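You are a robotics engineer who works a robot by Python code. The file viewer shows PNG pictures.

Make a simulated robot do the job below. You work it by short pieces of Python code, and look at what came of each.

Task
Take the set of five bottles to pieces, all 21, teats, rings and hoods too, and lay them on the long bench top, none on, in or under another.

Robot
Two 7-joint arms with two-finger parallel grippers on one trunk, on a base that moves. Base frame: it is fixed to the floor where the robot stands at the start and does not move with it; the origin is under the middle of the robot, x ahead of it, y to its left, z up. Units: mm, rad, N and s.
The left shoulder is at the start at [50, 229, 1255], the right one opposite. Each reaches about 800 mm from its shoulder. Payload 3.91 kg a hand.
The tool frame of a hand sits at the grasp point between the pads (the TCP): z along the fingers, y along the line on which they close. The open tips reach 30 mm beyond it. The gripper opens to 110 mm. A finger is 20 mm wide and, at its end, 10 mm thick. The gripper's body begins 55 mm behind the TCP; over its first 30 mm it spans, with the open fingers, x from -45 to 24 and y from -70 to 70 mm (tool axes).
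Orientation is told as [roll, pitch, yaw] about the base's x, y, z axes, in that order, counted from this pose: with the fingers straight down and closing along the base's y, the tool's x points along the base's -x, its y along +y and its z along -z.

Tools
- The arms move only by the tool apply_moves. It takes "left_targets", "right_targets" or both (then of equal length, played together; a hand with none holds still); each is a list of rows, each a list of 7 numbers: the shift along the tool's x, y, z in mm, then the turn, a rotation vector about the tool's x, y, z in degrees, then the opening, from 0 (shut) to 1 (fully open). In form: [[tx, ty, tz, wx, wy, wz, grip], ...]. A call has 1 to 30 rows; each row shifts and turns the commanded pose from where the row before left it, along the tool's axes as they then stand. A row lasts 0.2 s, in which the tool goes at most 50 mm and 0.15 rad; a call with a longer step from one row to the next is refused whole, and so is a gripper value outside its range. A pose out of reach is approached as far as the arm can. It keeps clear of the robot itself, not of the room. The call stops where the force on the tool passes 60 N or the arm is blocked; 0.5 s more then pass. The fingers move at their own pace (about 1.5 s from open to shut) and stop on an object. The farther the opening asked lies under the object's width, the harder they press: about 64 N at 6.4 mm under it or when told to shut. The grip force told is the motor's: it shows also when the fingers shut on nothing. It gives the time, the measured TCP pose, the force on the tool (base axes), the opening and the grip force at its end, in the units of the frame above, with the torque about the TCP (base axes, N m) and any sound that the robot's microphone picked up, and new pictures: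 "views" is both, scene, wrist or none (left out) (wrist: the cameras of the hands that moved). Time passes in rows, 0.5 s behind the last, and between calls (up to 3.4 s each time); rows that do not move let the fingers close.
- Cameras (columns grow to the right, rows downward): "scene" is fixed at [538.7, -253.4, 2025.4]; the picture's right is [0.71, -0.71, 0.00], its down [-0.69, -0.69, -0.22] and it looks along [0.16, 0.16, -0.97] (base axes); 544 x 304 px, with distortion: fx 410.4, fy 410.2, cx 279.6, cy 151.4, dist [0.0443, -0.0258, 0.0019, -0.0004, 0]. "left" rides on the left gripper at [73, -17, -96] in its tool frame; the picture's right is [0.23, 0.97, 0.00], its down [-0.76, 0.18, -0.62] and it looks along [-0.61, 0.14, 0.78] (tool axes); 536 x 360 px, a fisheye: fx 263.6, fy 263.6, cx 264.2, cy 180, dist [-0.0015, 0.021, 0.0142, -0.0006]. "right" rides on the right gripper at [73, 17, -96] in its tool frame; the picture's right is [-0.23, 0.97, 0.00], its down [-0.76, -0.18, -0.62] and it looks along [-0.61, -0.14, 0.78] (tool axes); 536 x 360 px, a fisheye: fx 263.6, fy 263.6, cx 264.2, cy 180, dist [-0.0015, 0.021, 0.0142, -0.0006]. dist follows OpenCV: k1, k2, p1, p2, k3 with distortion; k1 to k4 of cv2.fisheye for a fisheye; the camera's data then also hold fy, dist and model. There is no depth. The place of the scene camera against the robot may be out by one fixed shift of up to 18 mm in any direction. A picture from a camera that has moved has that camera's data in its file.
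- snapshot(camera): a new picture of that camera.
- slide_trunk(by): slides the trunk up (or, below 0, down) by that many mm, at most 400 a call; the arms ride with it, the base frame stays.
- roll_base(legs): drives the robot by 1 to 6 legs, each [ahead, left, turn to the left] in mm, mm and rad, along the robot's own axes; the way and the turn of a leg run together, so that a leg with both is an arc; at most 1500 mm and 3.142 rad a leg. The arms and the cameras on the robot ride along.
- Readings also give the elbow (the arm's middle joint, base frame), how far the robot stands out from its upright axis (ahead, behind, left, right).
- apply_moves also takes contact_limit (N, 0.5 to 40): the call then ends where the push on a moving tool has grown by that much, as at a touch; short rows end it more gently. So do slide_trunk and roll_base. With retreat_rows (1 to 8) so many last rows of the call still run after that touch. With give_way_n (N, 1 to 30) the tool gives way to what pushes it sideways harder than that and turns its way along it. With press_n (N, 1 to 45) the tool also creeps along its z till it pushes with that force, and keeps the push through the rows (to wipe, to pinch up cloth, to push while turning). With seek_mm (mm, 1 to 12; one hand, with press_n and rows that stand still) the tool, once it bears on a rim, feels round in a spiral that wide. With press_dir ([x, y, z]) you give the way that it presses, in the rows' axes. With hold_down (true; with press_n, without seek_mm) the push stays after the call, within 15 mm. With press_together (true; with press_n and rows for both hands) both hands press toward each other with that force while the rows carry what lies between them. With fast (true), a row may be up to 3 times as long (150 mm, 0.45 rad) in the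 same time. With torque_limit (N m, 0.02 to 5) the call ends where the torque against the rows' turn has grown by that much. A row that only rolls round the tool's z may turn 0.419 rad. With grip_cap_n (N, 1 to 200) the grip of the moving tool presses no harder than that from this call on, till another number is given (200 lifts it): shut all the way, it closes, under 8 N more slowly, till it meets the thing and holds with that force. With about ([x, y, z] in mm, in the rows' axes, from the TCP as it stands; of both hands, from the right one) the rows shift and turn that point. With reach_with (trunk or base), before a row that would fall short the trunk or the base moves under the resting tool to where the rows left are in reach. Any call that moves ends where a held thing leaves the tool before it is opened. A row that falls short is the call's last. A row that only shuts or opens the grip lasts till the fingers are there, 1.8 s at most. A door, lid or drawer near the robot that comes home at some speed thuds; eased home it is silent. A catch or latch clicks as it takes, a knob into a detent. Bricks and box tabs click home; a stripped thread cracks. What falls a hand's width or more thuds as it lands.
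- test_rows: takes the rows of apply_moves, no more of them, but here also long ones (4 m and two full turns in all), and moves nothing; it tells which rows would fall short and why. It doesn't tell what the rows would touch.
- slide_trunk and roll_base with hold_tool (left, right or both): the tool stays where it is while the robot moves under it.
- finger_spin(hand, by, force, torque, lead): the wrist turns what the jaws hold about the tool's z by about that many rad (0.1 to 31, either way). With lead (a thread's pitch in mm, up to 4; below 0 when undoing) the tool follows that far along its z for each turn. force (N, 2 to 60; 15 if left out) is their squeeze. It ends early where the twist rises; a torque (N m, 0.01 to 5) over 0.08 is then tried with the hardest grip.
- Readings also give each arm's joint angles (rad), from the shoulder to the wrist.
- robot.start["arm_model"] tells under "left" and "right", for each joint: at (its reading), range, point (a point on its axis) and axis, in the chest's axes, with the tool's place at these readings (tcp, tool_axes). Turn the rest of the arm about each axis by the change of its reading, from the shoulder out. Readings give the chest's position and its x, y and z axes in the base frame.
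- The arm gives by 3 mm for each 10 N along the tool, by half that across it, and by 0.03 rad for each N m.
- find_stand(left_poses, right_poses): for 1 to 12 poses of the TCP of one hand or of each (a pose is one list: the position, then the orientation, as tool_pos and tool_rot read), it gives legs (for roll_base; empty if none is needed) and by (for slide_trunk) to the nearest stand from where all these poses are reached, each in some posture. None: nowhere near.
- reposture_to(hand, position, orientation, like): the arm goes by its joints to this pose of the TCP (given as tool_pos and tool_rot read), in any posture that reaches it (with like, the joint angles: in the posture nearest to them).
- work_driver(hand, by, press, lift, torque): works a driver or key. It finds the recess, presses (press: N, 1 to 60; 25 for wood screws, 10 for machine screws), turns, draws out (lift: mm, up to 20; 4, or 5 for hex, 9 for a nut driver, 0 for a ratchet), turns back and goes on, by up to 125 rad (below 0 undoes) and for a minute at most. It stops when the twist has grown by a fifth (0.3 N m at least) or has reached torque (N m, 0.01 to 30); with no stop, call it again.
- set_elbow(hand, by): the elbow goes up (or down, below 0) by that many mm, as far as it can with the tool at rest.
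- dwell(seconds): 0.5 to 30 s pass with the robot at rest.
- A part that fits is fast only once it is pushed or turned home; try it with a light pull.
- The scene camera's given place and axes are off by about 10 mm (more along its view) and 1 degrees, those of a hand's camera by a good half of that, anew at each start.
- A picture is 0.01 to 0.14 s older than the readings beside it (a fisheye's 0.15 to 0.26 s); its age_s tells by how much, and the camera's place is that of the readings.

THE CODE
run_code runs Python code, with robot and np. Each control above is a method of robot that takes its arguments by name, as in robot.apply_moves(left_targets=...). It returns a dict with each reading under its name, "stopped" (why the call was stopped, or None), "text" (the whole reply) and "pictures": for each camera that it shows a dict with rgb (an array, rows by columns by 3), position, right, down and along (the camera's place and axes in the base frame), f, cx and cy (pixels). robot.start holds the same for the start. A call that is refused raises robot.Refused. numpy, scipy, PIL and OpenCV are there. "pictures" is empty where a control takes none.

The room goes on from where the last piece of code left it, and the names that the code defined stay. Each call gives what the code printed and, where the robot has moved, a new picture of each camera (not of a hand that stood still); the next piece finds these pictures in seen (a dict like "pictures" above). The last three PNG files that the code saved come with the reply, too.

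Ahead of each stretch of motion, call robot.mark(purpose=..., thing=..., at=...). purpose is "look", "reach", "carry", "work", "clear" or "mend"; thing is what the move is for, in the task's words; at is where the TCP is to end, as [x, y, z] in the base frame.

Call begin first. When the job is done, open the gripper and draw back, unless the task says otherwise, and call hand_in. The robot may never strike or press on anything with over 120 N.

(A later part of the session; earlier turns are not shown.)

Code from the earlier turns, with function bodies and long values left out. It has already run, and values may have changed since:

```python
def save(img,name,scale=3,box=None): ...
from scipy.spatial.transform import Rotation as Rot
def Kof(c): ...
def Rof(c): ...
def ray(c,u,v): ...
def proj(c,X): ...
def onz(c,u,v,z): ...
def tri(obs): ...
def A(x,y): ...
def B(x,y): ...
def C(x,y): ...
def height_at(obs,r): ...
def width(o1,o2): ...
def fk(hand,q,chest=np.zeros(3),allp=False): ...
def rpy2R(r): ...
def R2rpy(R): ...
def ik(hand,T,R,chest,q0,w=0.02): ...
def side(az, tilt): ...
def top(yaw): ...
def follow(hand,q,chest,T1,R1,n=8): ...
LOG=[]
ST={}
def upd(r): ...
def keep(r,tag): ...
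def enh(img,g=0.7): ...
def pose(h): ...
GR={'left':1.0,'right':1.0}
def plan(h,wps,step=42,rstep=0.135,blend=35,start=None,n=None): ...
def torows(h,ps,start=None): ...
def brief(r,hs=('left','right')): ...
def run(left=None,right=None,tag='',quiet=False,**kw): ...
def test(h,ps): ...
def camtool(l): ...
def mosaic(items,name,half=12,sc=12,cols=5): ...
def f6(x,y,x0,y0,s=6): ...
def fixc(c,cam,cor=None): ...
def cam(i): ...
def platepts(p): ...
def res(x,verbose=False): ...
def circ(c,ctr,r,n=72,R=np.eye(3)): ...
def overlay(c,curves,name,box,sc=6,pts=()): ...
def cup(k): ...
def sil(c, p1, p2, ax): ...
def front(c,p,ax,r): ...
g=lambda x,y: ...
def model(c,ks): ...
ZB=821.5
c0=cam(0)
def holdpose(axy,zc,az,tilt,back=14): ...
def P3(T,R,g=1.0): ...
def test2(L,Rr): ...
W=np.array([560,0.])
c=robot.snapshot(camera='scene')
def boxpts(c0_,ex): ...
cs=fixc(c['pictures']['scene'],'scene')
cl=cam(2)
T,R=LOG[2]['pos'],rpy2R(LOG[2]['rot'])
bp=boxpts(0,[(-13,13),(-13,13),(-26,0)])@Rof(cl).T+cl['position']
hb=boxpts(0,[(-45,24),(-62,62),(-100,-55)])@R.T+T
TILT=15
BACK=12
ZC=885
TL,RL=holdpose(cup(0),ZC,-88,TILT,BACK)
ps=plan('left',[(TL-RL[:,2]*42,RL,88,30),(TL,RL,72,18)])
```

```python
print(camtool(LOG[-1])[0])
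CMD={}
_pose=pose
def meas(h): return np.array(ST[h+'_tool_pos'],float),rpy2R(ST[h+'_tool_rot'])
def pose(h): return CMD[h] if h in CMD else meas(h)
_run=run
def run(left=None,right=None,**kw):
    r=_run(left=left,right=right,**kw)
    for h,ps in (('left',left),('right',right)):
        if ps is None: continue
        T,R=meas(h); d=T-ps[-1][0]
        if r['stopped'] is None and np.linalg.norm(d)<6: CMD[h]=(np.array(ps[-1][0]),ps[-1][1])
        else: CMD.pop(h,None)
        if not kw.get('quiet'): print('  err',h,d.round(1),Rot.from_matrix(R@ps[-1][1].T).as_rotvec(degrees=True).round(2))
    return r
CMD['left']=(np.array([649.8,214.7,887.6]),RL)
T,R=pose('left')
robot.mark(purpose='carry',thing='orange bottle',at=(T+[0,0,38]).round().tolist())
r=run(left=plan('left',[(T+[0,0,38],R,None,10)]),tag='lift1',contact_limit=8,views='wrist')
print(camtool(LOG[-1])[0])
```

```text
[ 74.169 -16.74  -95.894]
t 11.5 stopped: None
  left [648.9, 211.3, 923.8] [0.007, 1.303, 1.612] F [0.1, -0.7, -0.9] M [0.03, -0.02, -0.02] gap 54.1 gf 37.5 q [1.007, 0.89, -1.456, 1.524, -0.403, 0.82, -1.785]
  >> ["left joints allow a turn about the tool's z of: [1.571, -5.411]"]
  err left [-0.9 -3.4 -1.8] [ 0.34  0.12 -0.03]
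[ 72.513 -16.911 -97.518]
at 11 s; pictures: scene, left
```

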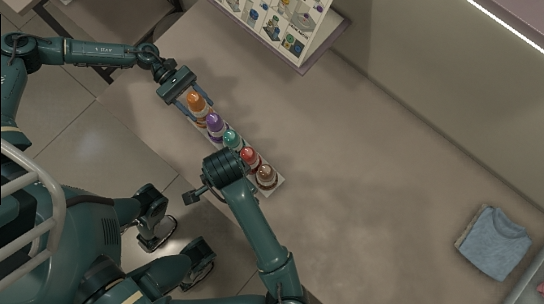

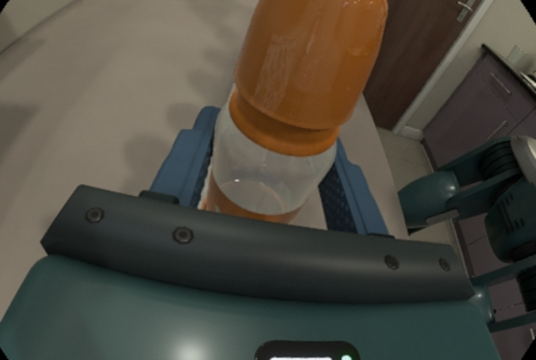

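```python
OFF={'left':np.array([73.3,-16.5,-95.9]),'right':np.array([70.6,16.5,-96.3])}
RC={h:Rot.from_matrix([camtool(l)[1] for l in LOG if l['cam']==h]).mean().as_matrix() for h in OFF}
def truepose(pic,h):
    R=Rof(pic)@RC[h].T; return pic['position']-R@OFF[h],R
for l in LOG:
    if l['cam']=='left': 
        T,R=truepose(l['pic'],'left'); print(l['tag'],T.round(1),l['pos'],R2rpy(R),l['rot'])
print(fk('left',ST['left_joint angles'],np.array([180.4,101,1191]))[0],ST['chest position'],ST['robot x, y, heading'])
print(fk('left',[0.946, 0.841, -1.459, 1.428, -0.38, 0.846, -1.878],np.array([180.4,101,1191]))[0],fk('left',[0.927, 1.007, -1.415, 1.396, -0.347, 1.073, -1.937],np.array([180.4,101,1191]))[0])
cl=cam(len(LOG)-1); T,R=truepose(LOG[-1]['pic'],'left')
Bc=T+R[:,2]*10.5; dz=T[2]-888
prof=[(874.6,27),(898,27),(911,22.4),(925,23),(966,17.5),(973,11)]
print(Bc,dz)
overlay(cl,[circ(cl,[Bc[0],Bc[1],z+dz],r,144) for z,r in prof],'a.png',(180,0,410,240),5);
```

```text
start [ 405.8  178.4 1222.1] [ 406.1  177.6 1222.6] [ 0.001 -0.002  0.001] [-0.001 -0.002  0.   ]
stand [ 587.2  277.6 1159. ] [ 587.6  277.7 1158.6] [-0.001 -0.001 -0.005] [ 0.001 -0.003 -0.005]
pre1 [634.4 301.  901.4] [635.1 302.5 902.8] [0.002 1.312 1.575] [0.002 1.312 1.576]
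grip1 [649.9 214.  888.2] [649.6 214.2 887.4] [0.007 1.303 1.613] [0.006 1.304 1.612]
lift1 [649.4 213.2 923.3] [648.9 211.3 923.8] [0.003 1.302 1.608] [0.007 1.303 1.612]
[647.984 214.905 924.417] [180.3, 101.3, 1191.3] [178.8, 102.3, -0.002]
[648.378 216.417 887.778] [632.658 304.429 902.066]
[649.729 203.096 920.558] 35.34988247283002
at 11 s; pictures: a.png
```

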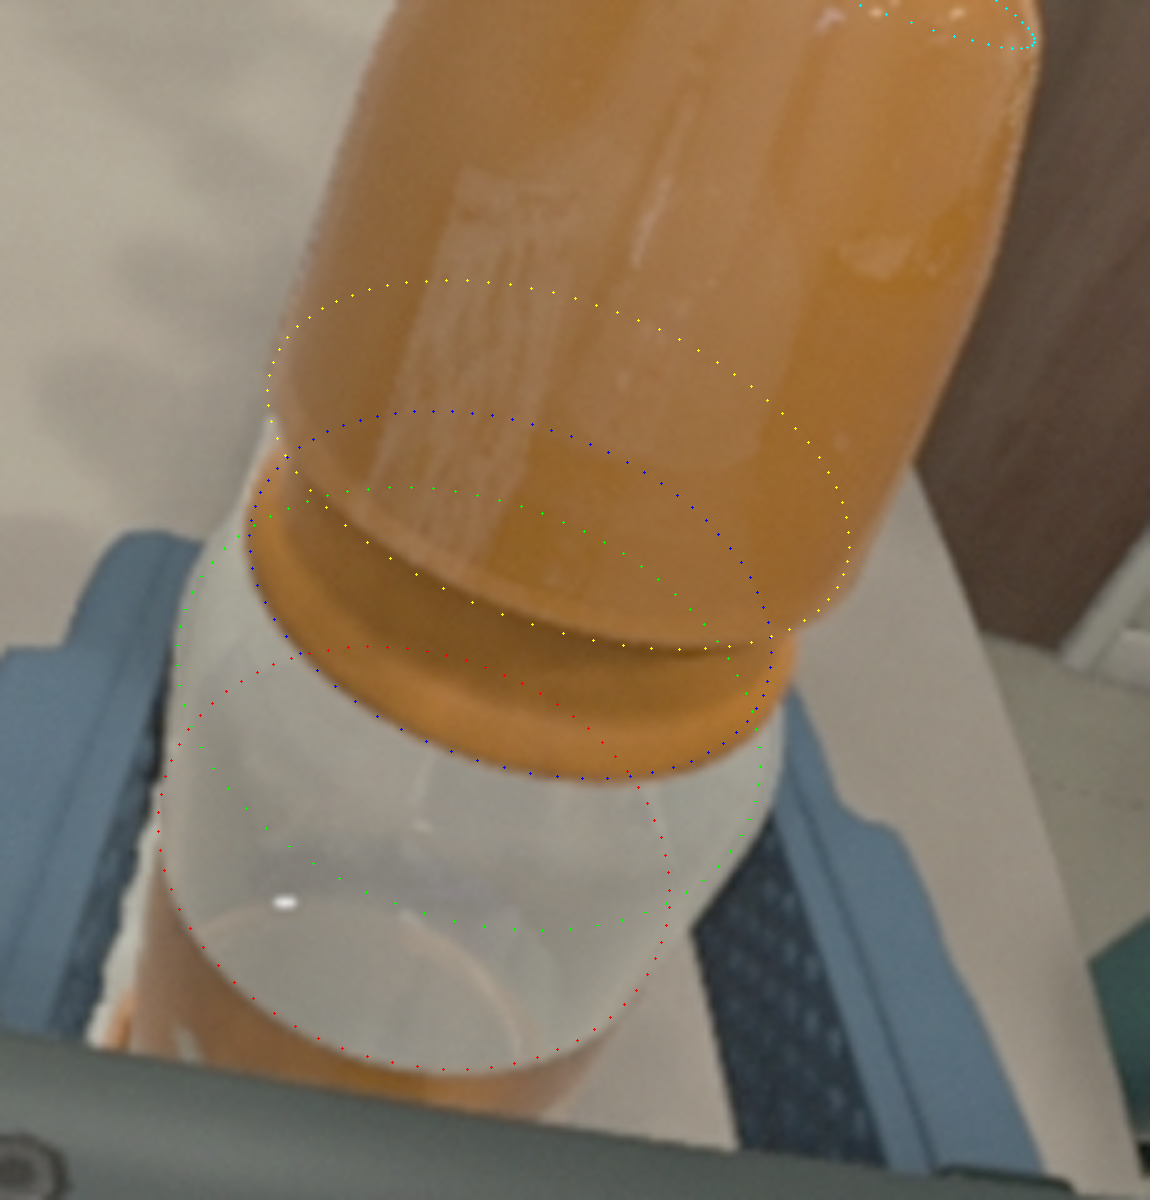

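```python
def both(wl,wr,**kw):
    n=max(len(plan('left',wl,**kw)),len(plan('right',wr,**kw)))
    return plan('left',wl,n=n,**kw),plan('right',wr,n=n,**kw)
CMD['left']=(truepose(LOG[-1]['pic'],'left')[0],RL)
W=np.array([550.,0]); ZW=900; AZW=-50
TW,RW=holdpose(W,ZW,AZW,TILT,10.5)
T,R=pose('left')
wl=[((556,205,930),side(-70,TILT),None,35),((543,120,918),RW,None,40),(TW,RW,None,30)]
wr=[((556,-40,1090),top(0),85),((*W,1035),top(0),70)]
L,Rr=both(wl,wr); test2(L,Rr)
robot.mark(purpose='carry',thing='orange bottle',at=TW.round().tolist())
r=run(left=L,right=Rr,tag='work1',views='wrist')
```

```text
every row is in reach
t 14.1 stopped: None
  left [543.4, 8.5, 903.8] [-0.008, 1.312, 2.254] F [0.0, 1.4, 0.3] M [-0.02, 0.01, 0.01] gap 54.1 gf 37.3 q [0.555, 0.456, -1.435, 2.035, -0.433, -0.682, -2.042]
  right [549.7, 0.0, 1034.3] [-0.001, -0.001, -0.005] F [0.3, -0.2, -0.5] M [-0.05, -0.05, 0.04] gap 70.3 gf 0.0 q [1.527, 0.616, -1.405, 2.072, -1.534, 1.712, -1.688]
  >> ["left joints allow a turn about the tool's z of: [2.269, -2.094]", "right joints allow a turn about the tool's z of: [4.712, -1.222]"]
  err left [-0.1  0.7  1.1] [-0.06 -0.2  -0.41]
  err right [-0.3  0.  -0.7] [-0.06 -0.06 -0.29]
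at 14 s; pictures: scene, right, left
```

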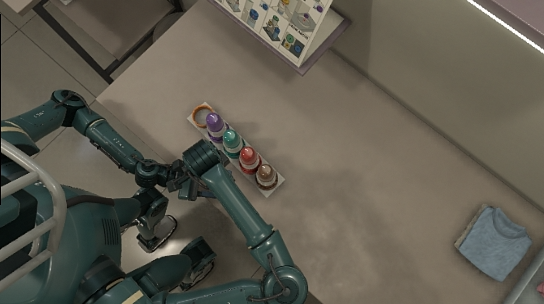

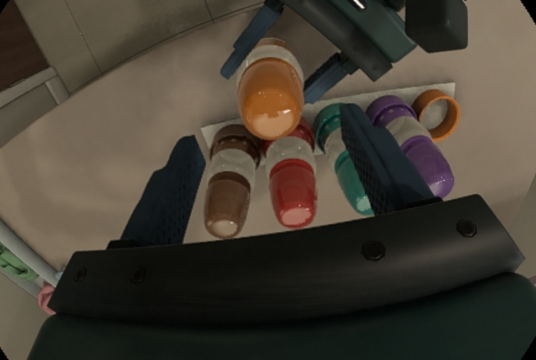

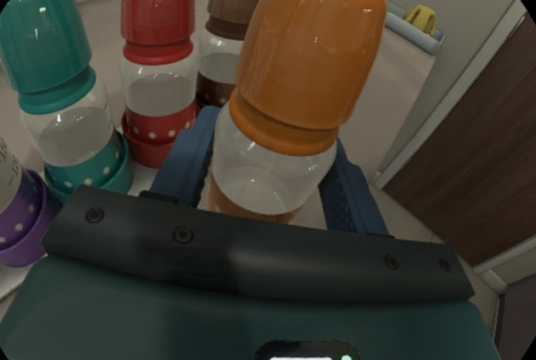

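```python
def last(h): return max(i for i,l in enumerate(LOG) if l['cam']==h)
cr=cam(last('right')); print(truepose(LOG[last('right')]['pic'],'right')[0],truepose(LOG[last('left')]['pic'],'left')[0])
dz=15
prof=[(874.6,27),(898,27),(911,22.4),(925,23),(950,22.5),(966,17.5),(973,11)]
overlay(cr,[circ(cr,[*W,z+dz],r,144) for z,r in prof],'a.png',(200,10,350,160),7);
```

```text
[ 548.482   -0.52  1034.66 ] [542.453   7.966 904.49 ]
at 14 s; pictures: a.png
```

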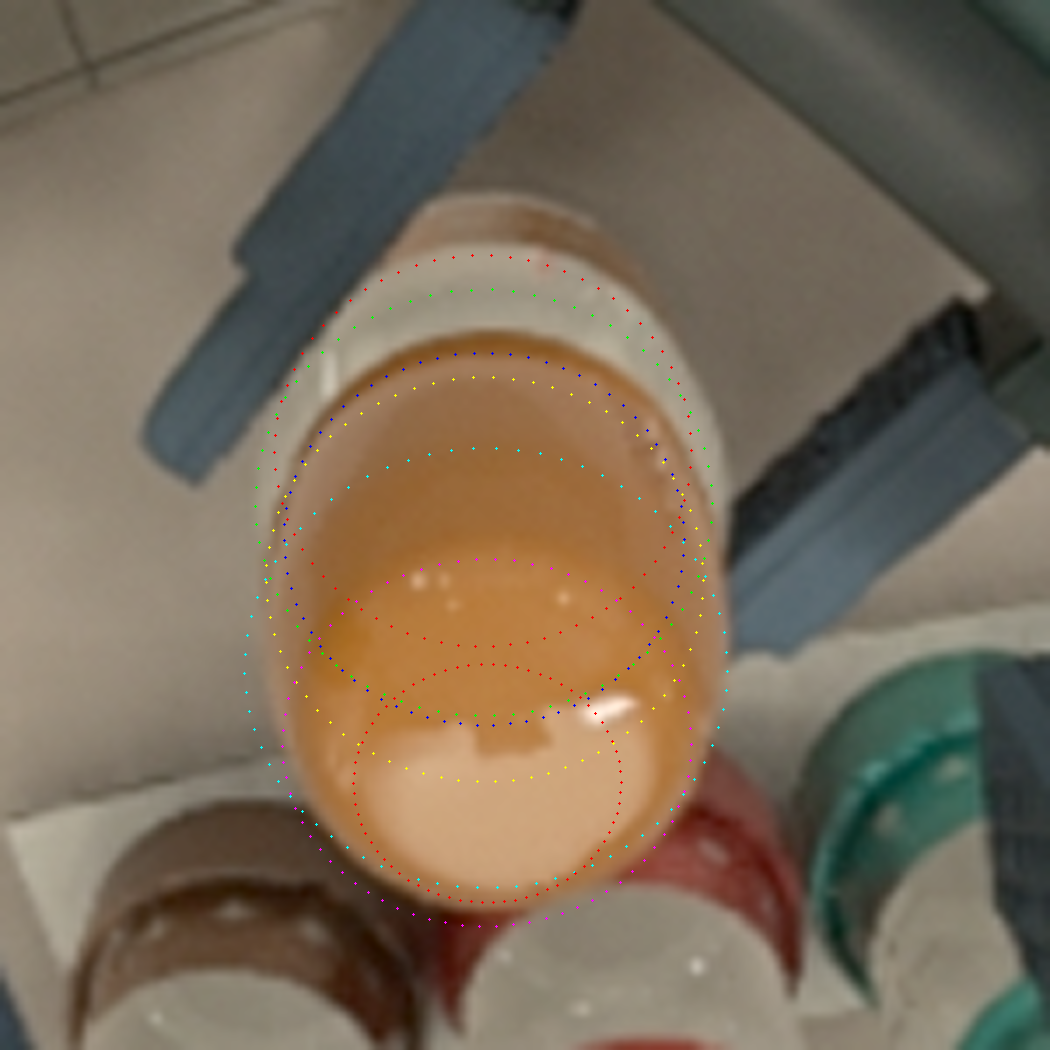

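```python
def sync(h):
    T,R=truepose(LOG[last(h)]['pic'],h); CMD[h]=(T,R); return T,R
sync('right')
AX=np.array([548,1.3])
robot.mark(purpose='reach',thing='orange hood',at=[*AX.tolist(),976])
ps=plan('right',[((*AX,1000),top(0),66,35),((*AX,976),top(0),60,14)]); ps.append((ps[-1][0],ps[-1][1],0))
r=run(right=ps,tag='hoodgrip',grip_cap_n=30,views='wrist')
robot.mark(purpose='work',thing='orange hood',at=[*AX.tolist(),992])
T,R=pose('right')
r=run(right=plan('right',[(T+[0,0,16],R,None,4)]),tag='hoodpull',contact_limit=25,views='wrist'); print(ST['left_force'],ST['left_tool_pos'])
```

```text
t 16.3 stopped: None
  right [546.5, 2.6, 974.0] [-0.002, 0.002, 0.004] F [0.3, -1.2, -0.8] M [0.01, 0.04, 0.0] gap 45.8 gf 25.4 q [1.419, 0.616, -1.491, 2.077, -1.681, 1.627, -1.696]
  >> ["right joints allow a turn about the tool's z of: [4.712, -1.222]"]
  err right [-1.5  1.3 -2. ] [-0.11  0.11  0.23]
t 17.5 stopped: None
  right [547.9, 2.6, 992.4] [-0.001, 0.0, 0.004] F [0.2, -0.1, -0.7] M [0.01, -0.01, -0.01] gap 45.8 gf 24.5 q [1.45, 0.614, -1.461, 2.075, -1.639, 1.653, -1.696]
  >> ["right joints allow a turn about the tool's z of: [4.712, -1.222]", 'heard: pop']
  err right [-0.1  1.3  0.4] [-0.06 -0.    0.23]
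[-1.1, -0.3, 0.2] [543.5, 8.7, 903.9]
at 18 s; pictures: scene, right
```

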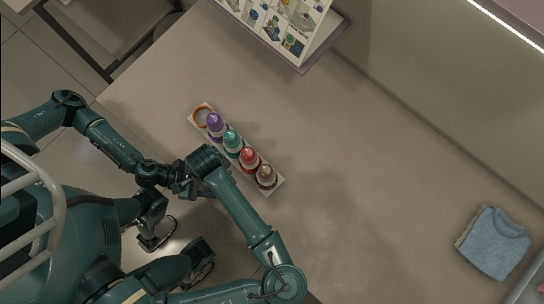

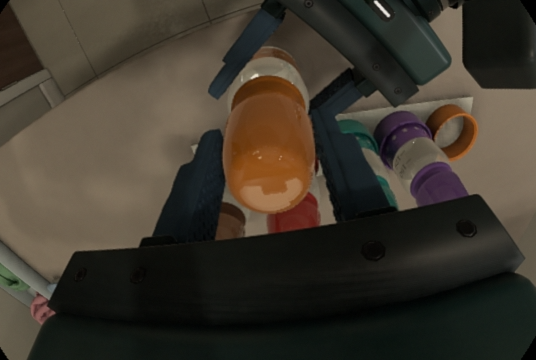

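```python
HP=[(725,-350),(730,-275),(735,-200),(745,-125),(750,-45)]
T,R=pose('right')
robot.mark(purpose='carry',thing='orange hood',at=[*HP[0],856])
ps=plan('right',[((*AX,1050),R,None,30),((600,-140,1035),top(-10)),((*HP[0],925),top(-30)),((*HP[0],868),top(-30),None,25)],blend=22)
test('right',ps)
r=run(right=ps,tag='hoodcarry',views='wrist')
T,R=pose('right')
r=run(right=plan('right',[(T-[0,0,20],R,None,2.5)]),tag='hooddown',contact_limit=3,views='wrist')
print(truepose(LOG[-1]['pic'],'right')[0])
c=robot.snapshot(camera='left'); keep(c,'ring1'); save(enh(c['pictures']['left']['rgb']),'a.png',5,(170,0,420,230))
```

```text
every row is in reach
t 21.1 stopped: None
  right [726.6, -350.3, 866.9] [-0.003, 0.001, -0.524] F [-0.2, -0.9, 0.3] M [0.01, 0.0, 0.01] gap 45.8 gf 25.1 q [1.251, 0.864, -1.449, 0.946, -1.669, 1.353, -2.543]
  >> ["right joints allow a turn about the tool's z of: [5.585, -0.349]"]
  err right [ 1.6 -0.3 -1.1] [-0.12  0.14 -0.02]
t 23.4 stopped: stopped in row 8 (right hand): the force on the tool changed by as much as was asked; the commanded pose now lies on the row's line, as far along as the tool got
  right [728.9, -347.9, 852.1] [0.0, 0.002, -0.524] F [0.2, 0.5, 0.3] M [0.0, -0.02, -0.01] gap 45.8 gf 25.3 q [1.223, 0.846, -1.45, 0.918, -1.669, 1.321, -2.553]
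  >> ["right joints allow a turn about the tool's z of: [5.585, -0.349]", "stopped in row 8 (right hand): the force on the tool changed by as much as was asked; the commanded pose now lies on the row's line, as far along as the tool got"]
  err right [3.9 2.1 4.1] [ 0.06  0.1  -0.02]
[ 727.522 -346.613  851.523]
at 23 s; pictures: scene, right, a.png
```

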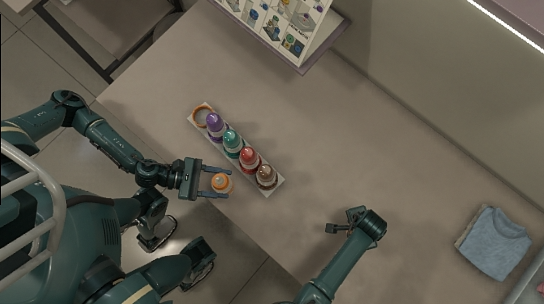

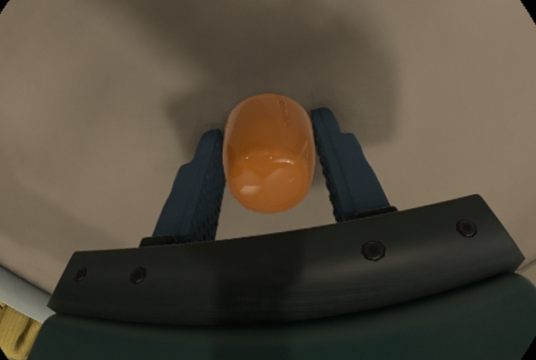

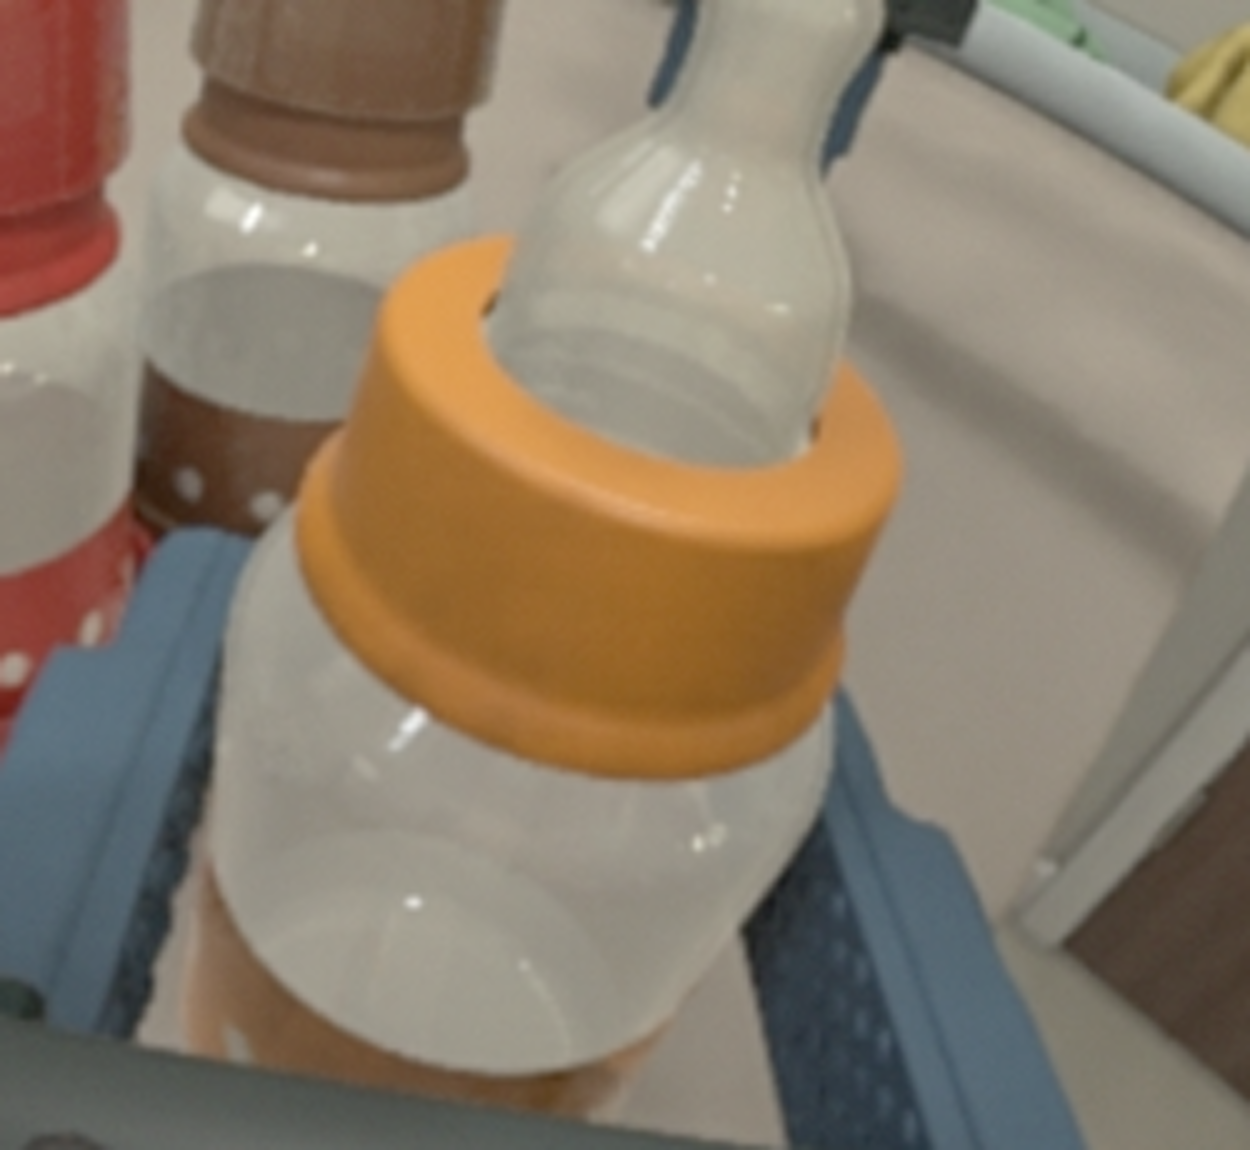

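```python
cl=cam(last('left')); print(truepose(LOG[last('left')]['pic'],'left')[0])
g5=lambda x,y:f6(x,y,170,0,5)
ax=AX
print('flange',sil(cl,g5(297,520),g5(845,665),ax))
print('ring',sil(cl,g5(362,380),g5(872,560),ax))
print('teat',sil(cl,g5(512,250),g5(845,330),ax))
print('teat waist',sil(cl,g5(690,55),g5(830,105),ax))
for n,p,r in [('ring bottom',(590,772),22.4),('flange top',(600,712),21),('ring top edge',(660,530),20.2),('hole',(690,462),13.5)]: print(n,front(cl,g5(*p),ax,r))
cr=cam(last('right')); T,R=truepose(LOG[last('right')]['pic'],'right')
overlay(cr,[circ(cr,[T[0],T[1],T[2]-z],23,144) for z in (30,34,38)],'a.png',(190,70,350,230),6);
```

```text
[542.598   8.265 904.506]
flange [(22.8, np.float64(928.7)), (-22.6, np.float64(933.9))]
ring [(19.9, np.float64(942.2)), (-20.5, np.float64(943.0))]
teat [(11.8, np.float64(954.6)), (-11.5, np.float64(957.6))]
teat waist [(4.5, np.float64(971.6)), (-4.8, np.float64(971.7))]
ring bottom [532.8  17.7 928.8]
flange top [534.2  17.1 933.4]
ring top edge [535.3  17.  948.7]
hole [538.1  10.5 949.8]
at 23 s; pictures: a.png
```

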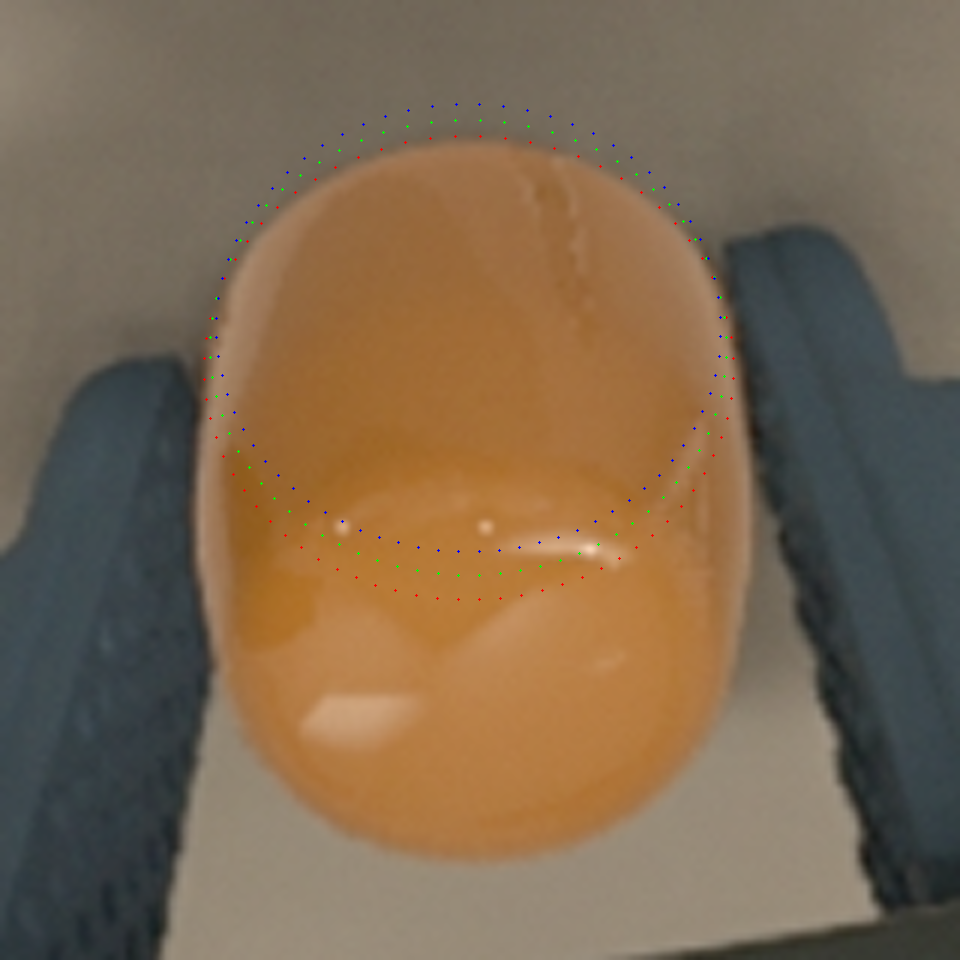

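```python
def toppath(wps,h='right',step=42,ystep=22,blend=22,yaw0=None,n=None):
    """wps: (T,yaw_deg,gap[,step]); fingers straight down, yaw is unwrapped"""
    T0,Ra=pose(h); y0=YAW[0] if yaw0 is None else yaw0
    Ts=[T0];Ys=[y0];Gs=[GR[h]]
    for w in wps:
        Ts.append(np.array(w[0],float));Ys.append(Ys[-1] if w[1] is None else w[1]);Gs.append(Gs[-1] if len(w)<3 or w[2] is None else w[2]/110)
    sp=[step if len(w)<4 else w[3] for w in wps]
    L=[max(np.linalg.norm(Ts[i+1]-Ts[i])/sp[i],abs(Ys[i+1]-Ys[i])/ystep,1e-3) for i in range(len(wps))]
    s=np.r_[0,np.cumsum(L)];Ts=np.array(Ts);N=n or int(np.ceil(s[-1]-1e-6)); u=np.linspace(0,s[-1],N+1)[1:]
    def lin(x): return np.array([np.interp(x,s,Ts[:,k]) for k in range(3)])
    def pt(x):
        for i in range(1,len(s)-1):
            la=np.linalg.norm(Ts[i]-Ts[i-1]);lb=np.linalg.norm(Ts[i+1]-Ts[i]); b=min(blend,la/2,lb/2)
            if b<1e-3: continue
            a0=s[i]-L[i-1]*b/la;a1=s[i]+L[i]*b/lb
            if a0<x<a1:
                t=.5*(x-a0)/(s[i]-a0) if x<s[i] else .5+.5*(x-s[i])/(a1-s[i])
                return (1-t)**2*lin(a0)+2*t*(1-t)*Ts[i]+t*t*lin(a1)
        return lin(x)
    YAW[1]=Ys[-1]
    return [(pt(x),top(np.interp(x,s,Ys)),float(np.interp(x,s,Gs))) for x in u]
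YAW=[-30,-30]
def rtop(ps,**kw):
    r=run(right=ps,**kw)
    y=np.degrees(ST['right_tool_rot'][2]); ref=YAW[1] if r['stopped'] is None else None
    YAW[0]=ref if ref is not None else y
    return r
def hold_row(h,gap):
    T,R=pose(h); return [(T,R,gap/110)]
T,R=sync('right'); CMD['right']=(T,top(-30))
robot.mark(purpose='clear',thing='orange hood',at=[727,-347,915])
ps=hold_row('right',62); GR['right']=62/110
ps+=toppath([(T+[0,0,62],-30,62,30)])
r=rtop(ps,tag='hoodrel')
robot.mark(purpose='reach',thing='orange ring',at=[*AX.tolist(),965])
ps=toppath([((680,-260,990),-90,62),((590,-110,1035),-180,60),((*AX,1035),-245,58),((*AX,1000),-245,56,25)])
print(len(ps)); test('right',ps)
r=rtop(ps,tag='ringpre',views='wrist')
```

```text
t 24.9 stopped: None
  right [727.3, -349.8, 915.9] [0.0, 0.0, -0.524] F [-0.2, -0.6, -0.4] M [-0.01, 0.01, -0.01] gap 61.8 gf 0.2 q [1.328, 0.909, -1.429, 1.025, -1.67, 1.45, -2.512]
  >> ["right joints allow a turn about the tool's z of: [5.411, -0.349]"]
  err right [-0.2 -3.2  2.4] [ 0.    0.   -0.02]
12
every row is in reach
Traceback (most recent call last):
  File "code23", line 39, in <module>
    r=rtop(ps,tag='ringpre',views='wrist')
  File "code23", line 25, in rtop
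    r=run(right=ps,**kw)
  File "code16", line 9, in run
    r=_run(left=left,right=right,**kw)
  File "code7", line 44, in run
    r=upd(robot.apply_moves(**a,**kw))
          ~~~~~~~~~~~~~~~~~^^^^^^^^^^
Refused: row 1 steps farther than a row can; nothing moved
at 25 s; pictures: scene, right
```

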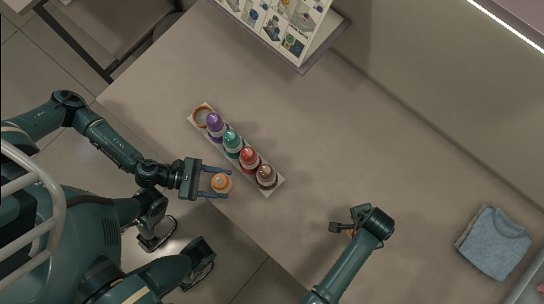

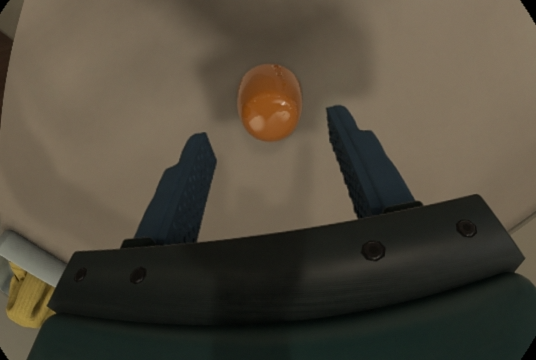

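```python
keep({'pictures':{'right':seen['right']}},'hoodrel'); T,R=sync('right'); print(T)
ps=toppath([((680,-260,990),-90,62),((590,-110,1035),-180,60),((*AX,1028),-245,56)],step=35,ystep=16)
print(len(ps))
r=rtop(ps,tag='ringpre',views='wrist',fast=True)
cr=cam(last('right'));print(sync('right')[0])
overlay(cr,[circ(cr,[*AX,z],r_,144) for z,r_ in [(931,22.6),(949,20.2),(950,12.5),(982,5)]],'a.png',(200,10,350,160),7);
```

```text
[ 726.024 -348.684  914.258]
14
t 28.2 stopped: None
  right [547.3, 2.7, 1027.1] [-0.005, 0.004, 2.006] F [-0.7, -0.1, 0.2] M [-0.01, 0.04, -0.01] gap 56.0 gf 0.0 q [1.456, 0.602, -1.358, 2.079, -1.588, 1.745, 2.594]
  >> ["right joints allow a turn about the tool's z of: [0.349, -5.585]"]
  err right [-0.7  1.4 -0.9] [-0.09 -0.36 -0.06]
[ 549.131   -0.655 1026.371]
at 28 s; pictures: scene, right, a.png
```

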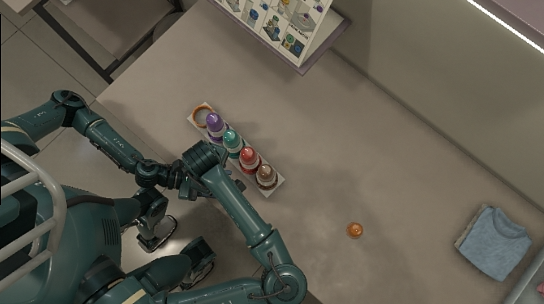

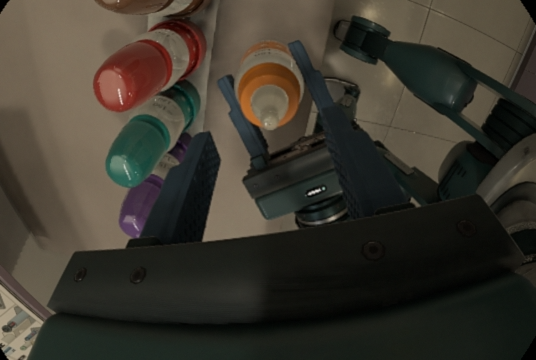

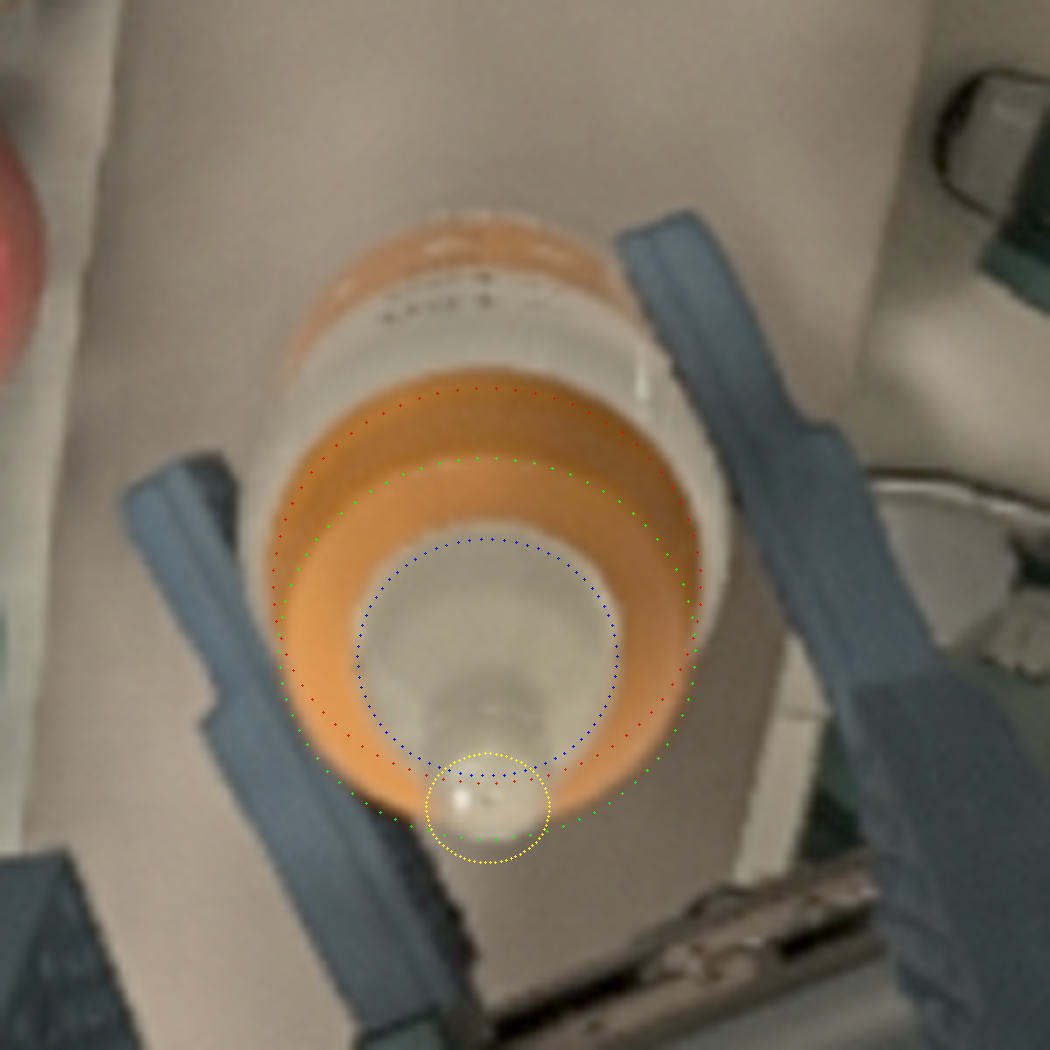

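```python
for l in LOG:
    if l['cam']=='right': print(l['tag'],camtool(l)[0].round(1))
T,R=pose('right')
robot.mark(purpose='reach',thing='orange ring',at=[548,0,965])
ps=toppath([((T[0]-.7,T[1]+.1,990),-245,55,35),((T[0]-.7,T[1]+.1,965),-245,53,14)]); ps.append((ps[-1][0],ps[-1][1],0))
r=rtop(ps,tag='ringgrip',grip_cap_n=30,views='wrist'); print(ST['left_force'])
c=robot.snapshot(camera='left'); keep(c,'ringgrip'); save(enh(c['pictures']['left']['rgb']),'a.png',5,(170,0,420,230))
```

```text
start [ 70.1  17.3 -95.3]
stand [ 70.9  15.9 -98.3]
work1 [ 71.8  15.9 -96.7]
hoodgrip [ 71.1  16.6 -97.3]
hoodpull [ 70.2  16.7 -96.4]
hoodcarry [ 71.3  17.2 -96. ]
hooddown [ 72.5  16.9 -95.7]
hoodrel [ 72.1  16.7 -94.8]
ringpre [ 74.6  16.3 -95.4]
t 30.4 stopped: None
  right [547.0, 0.4, 963.8] [0.003, 0.001, 2.006] F [2.5, 1.8, 0.3] M [0.06, -0.05, -0.04] gap 43.1 gf 31.2 q [1.351, 0.618, -1.459, 2.073, -1.735, 1.644, 2.569]
  >> ["right joints allow a turn about the tool's z of: [0.349, -5.585]"]
  err right [-1.4  1.  -1.2] [-0.12  0.13 -0.06]
[-3.7, -1.5, -0.3]
at 30 s; pictures: scene, right, a.png
```

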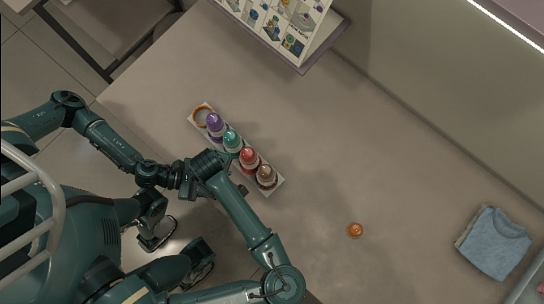

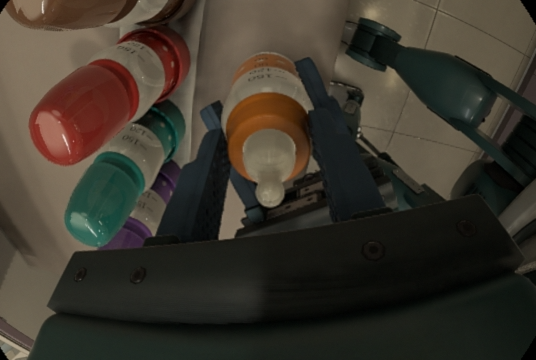

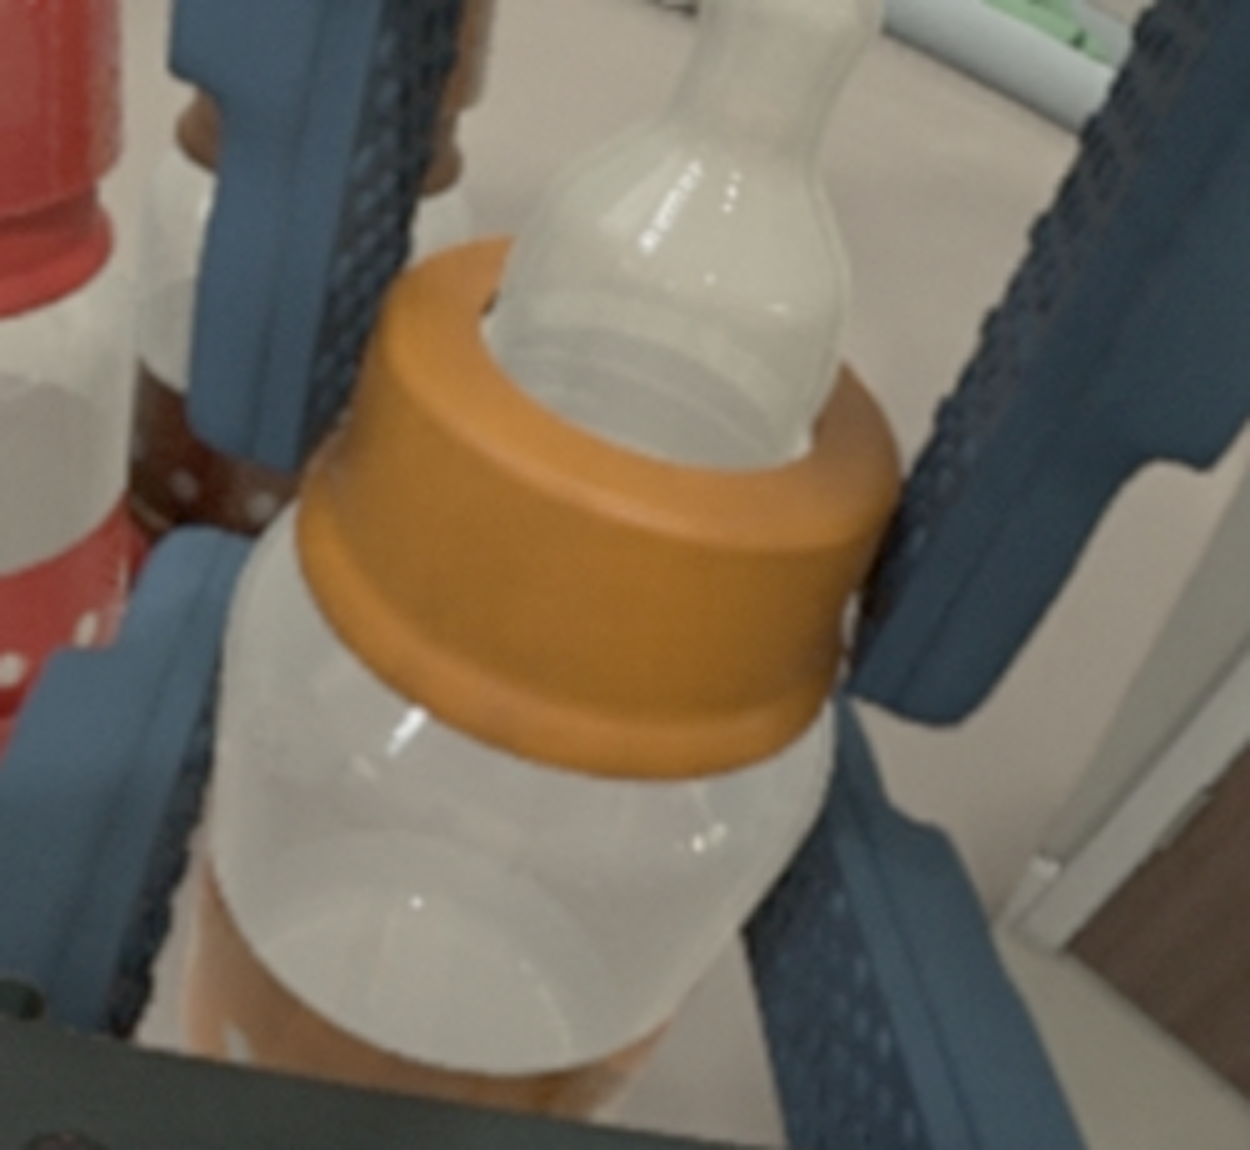

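```python
def twist(deg,lead=3.5,ystep=20,extra=0,**kw):
    T,R=pose('right'); ps=toppath([(T+[0,0,lead*deg/360+extra],YAW[0]+deg,None)],ystep=ystep)
    ps=[(T+[0,0,p[0][2]-T[2]],p[1],p[2]) for p in ps]
    return rtop(ps,**kw)
robot.mark(purpose='work',thing='orange ring',at=[548,0,968])
r=twist(150,tag='tw1',torque_limit=1.2); print(ST['left_force'],ST['left_wrist_torque'])
c=robot.snapshot(camera='left'); keep(c,'tw1'); save(enh(c['pictures']['left']['rgb']),'a.png',5,(170,0,420,230))
```

```text
t 32.7 stopped: None
  right [547.6, 0.9, 966.5] [0.005, -0.002, -1.656] F [1.4, 2.5, -1.8] M [0.04, -0.33, -0.04] gap 43.1 gf 30.9 q [1.435, 0.62, -1.546, 2.075, -1.698, 1.576, -0.037]
  >> ["right joints allow a turn about the tool's z of: [2.967, -2.967]"]
  err right [-0.8  1.5  0. ] [-0.14 -0.28  0.12]
[-1.4, -4.8, 1.7] [0.2, 0.26, 0.01]
at 33 s; pictures: scene, right, a.png
```

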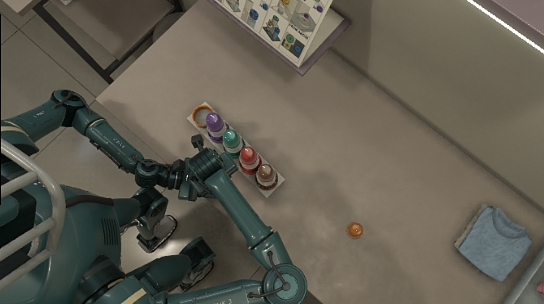

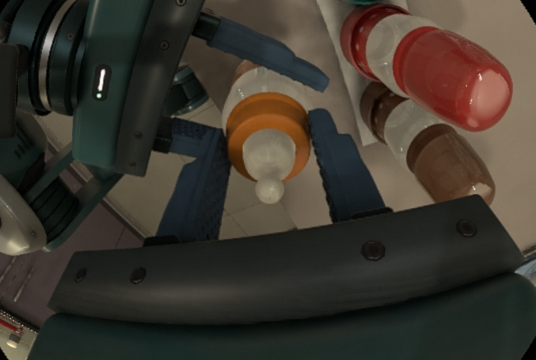

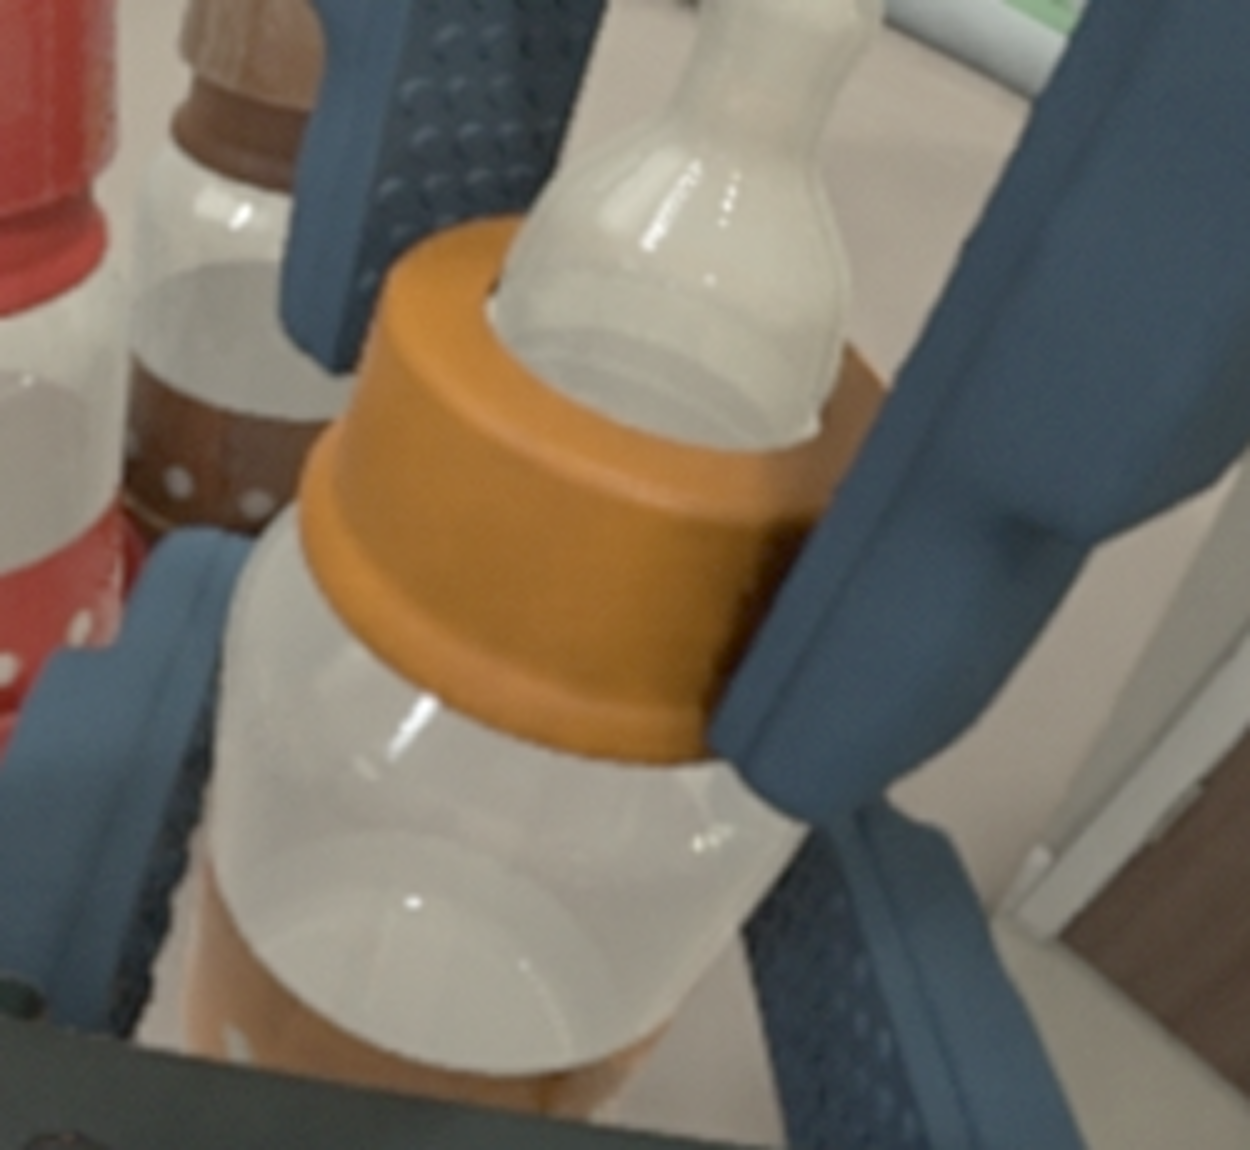

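```python
r=twist(158,lead=4,extra=1.0,tag='tw2',torque_limit=1.2); print(ST['left_force'],ST['left_wrist_torque'])
c=robot.snapshot(camera='left'); keep(c,'tw2'); save(enh(c['pictures']['left']['rgb']),'a.png',5,(170,0,420,230))
```

```text
t 35.0 stopped: None
  right [545.8, 1.3, 969.8] [-0.004, -0.001, 1.104] F [3.2, 0.2, -4.0] M [-0.08, -0.15, -0.06] gap 43.1 gf 31.2 q [1.513, 0.623, -1.623, 2.08, -1.656, 1.52, -2.787]
  >> ["right joints allow a turn about the tool's z of: [5.76, -0.175]"]
  err right [-2.6  1.9  0.6] [-0.05 -0.23  0.25]
[-3.4, -0.2, 4.0] [0.09, -0.04, 0.02]
at 35 s; pictures: scene, right, a.png
```

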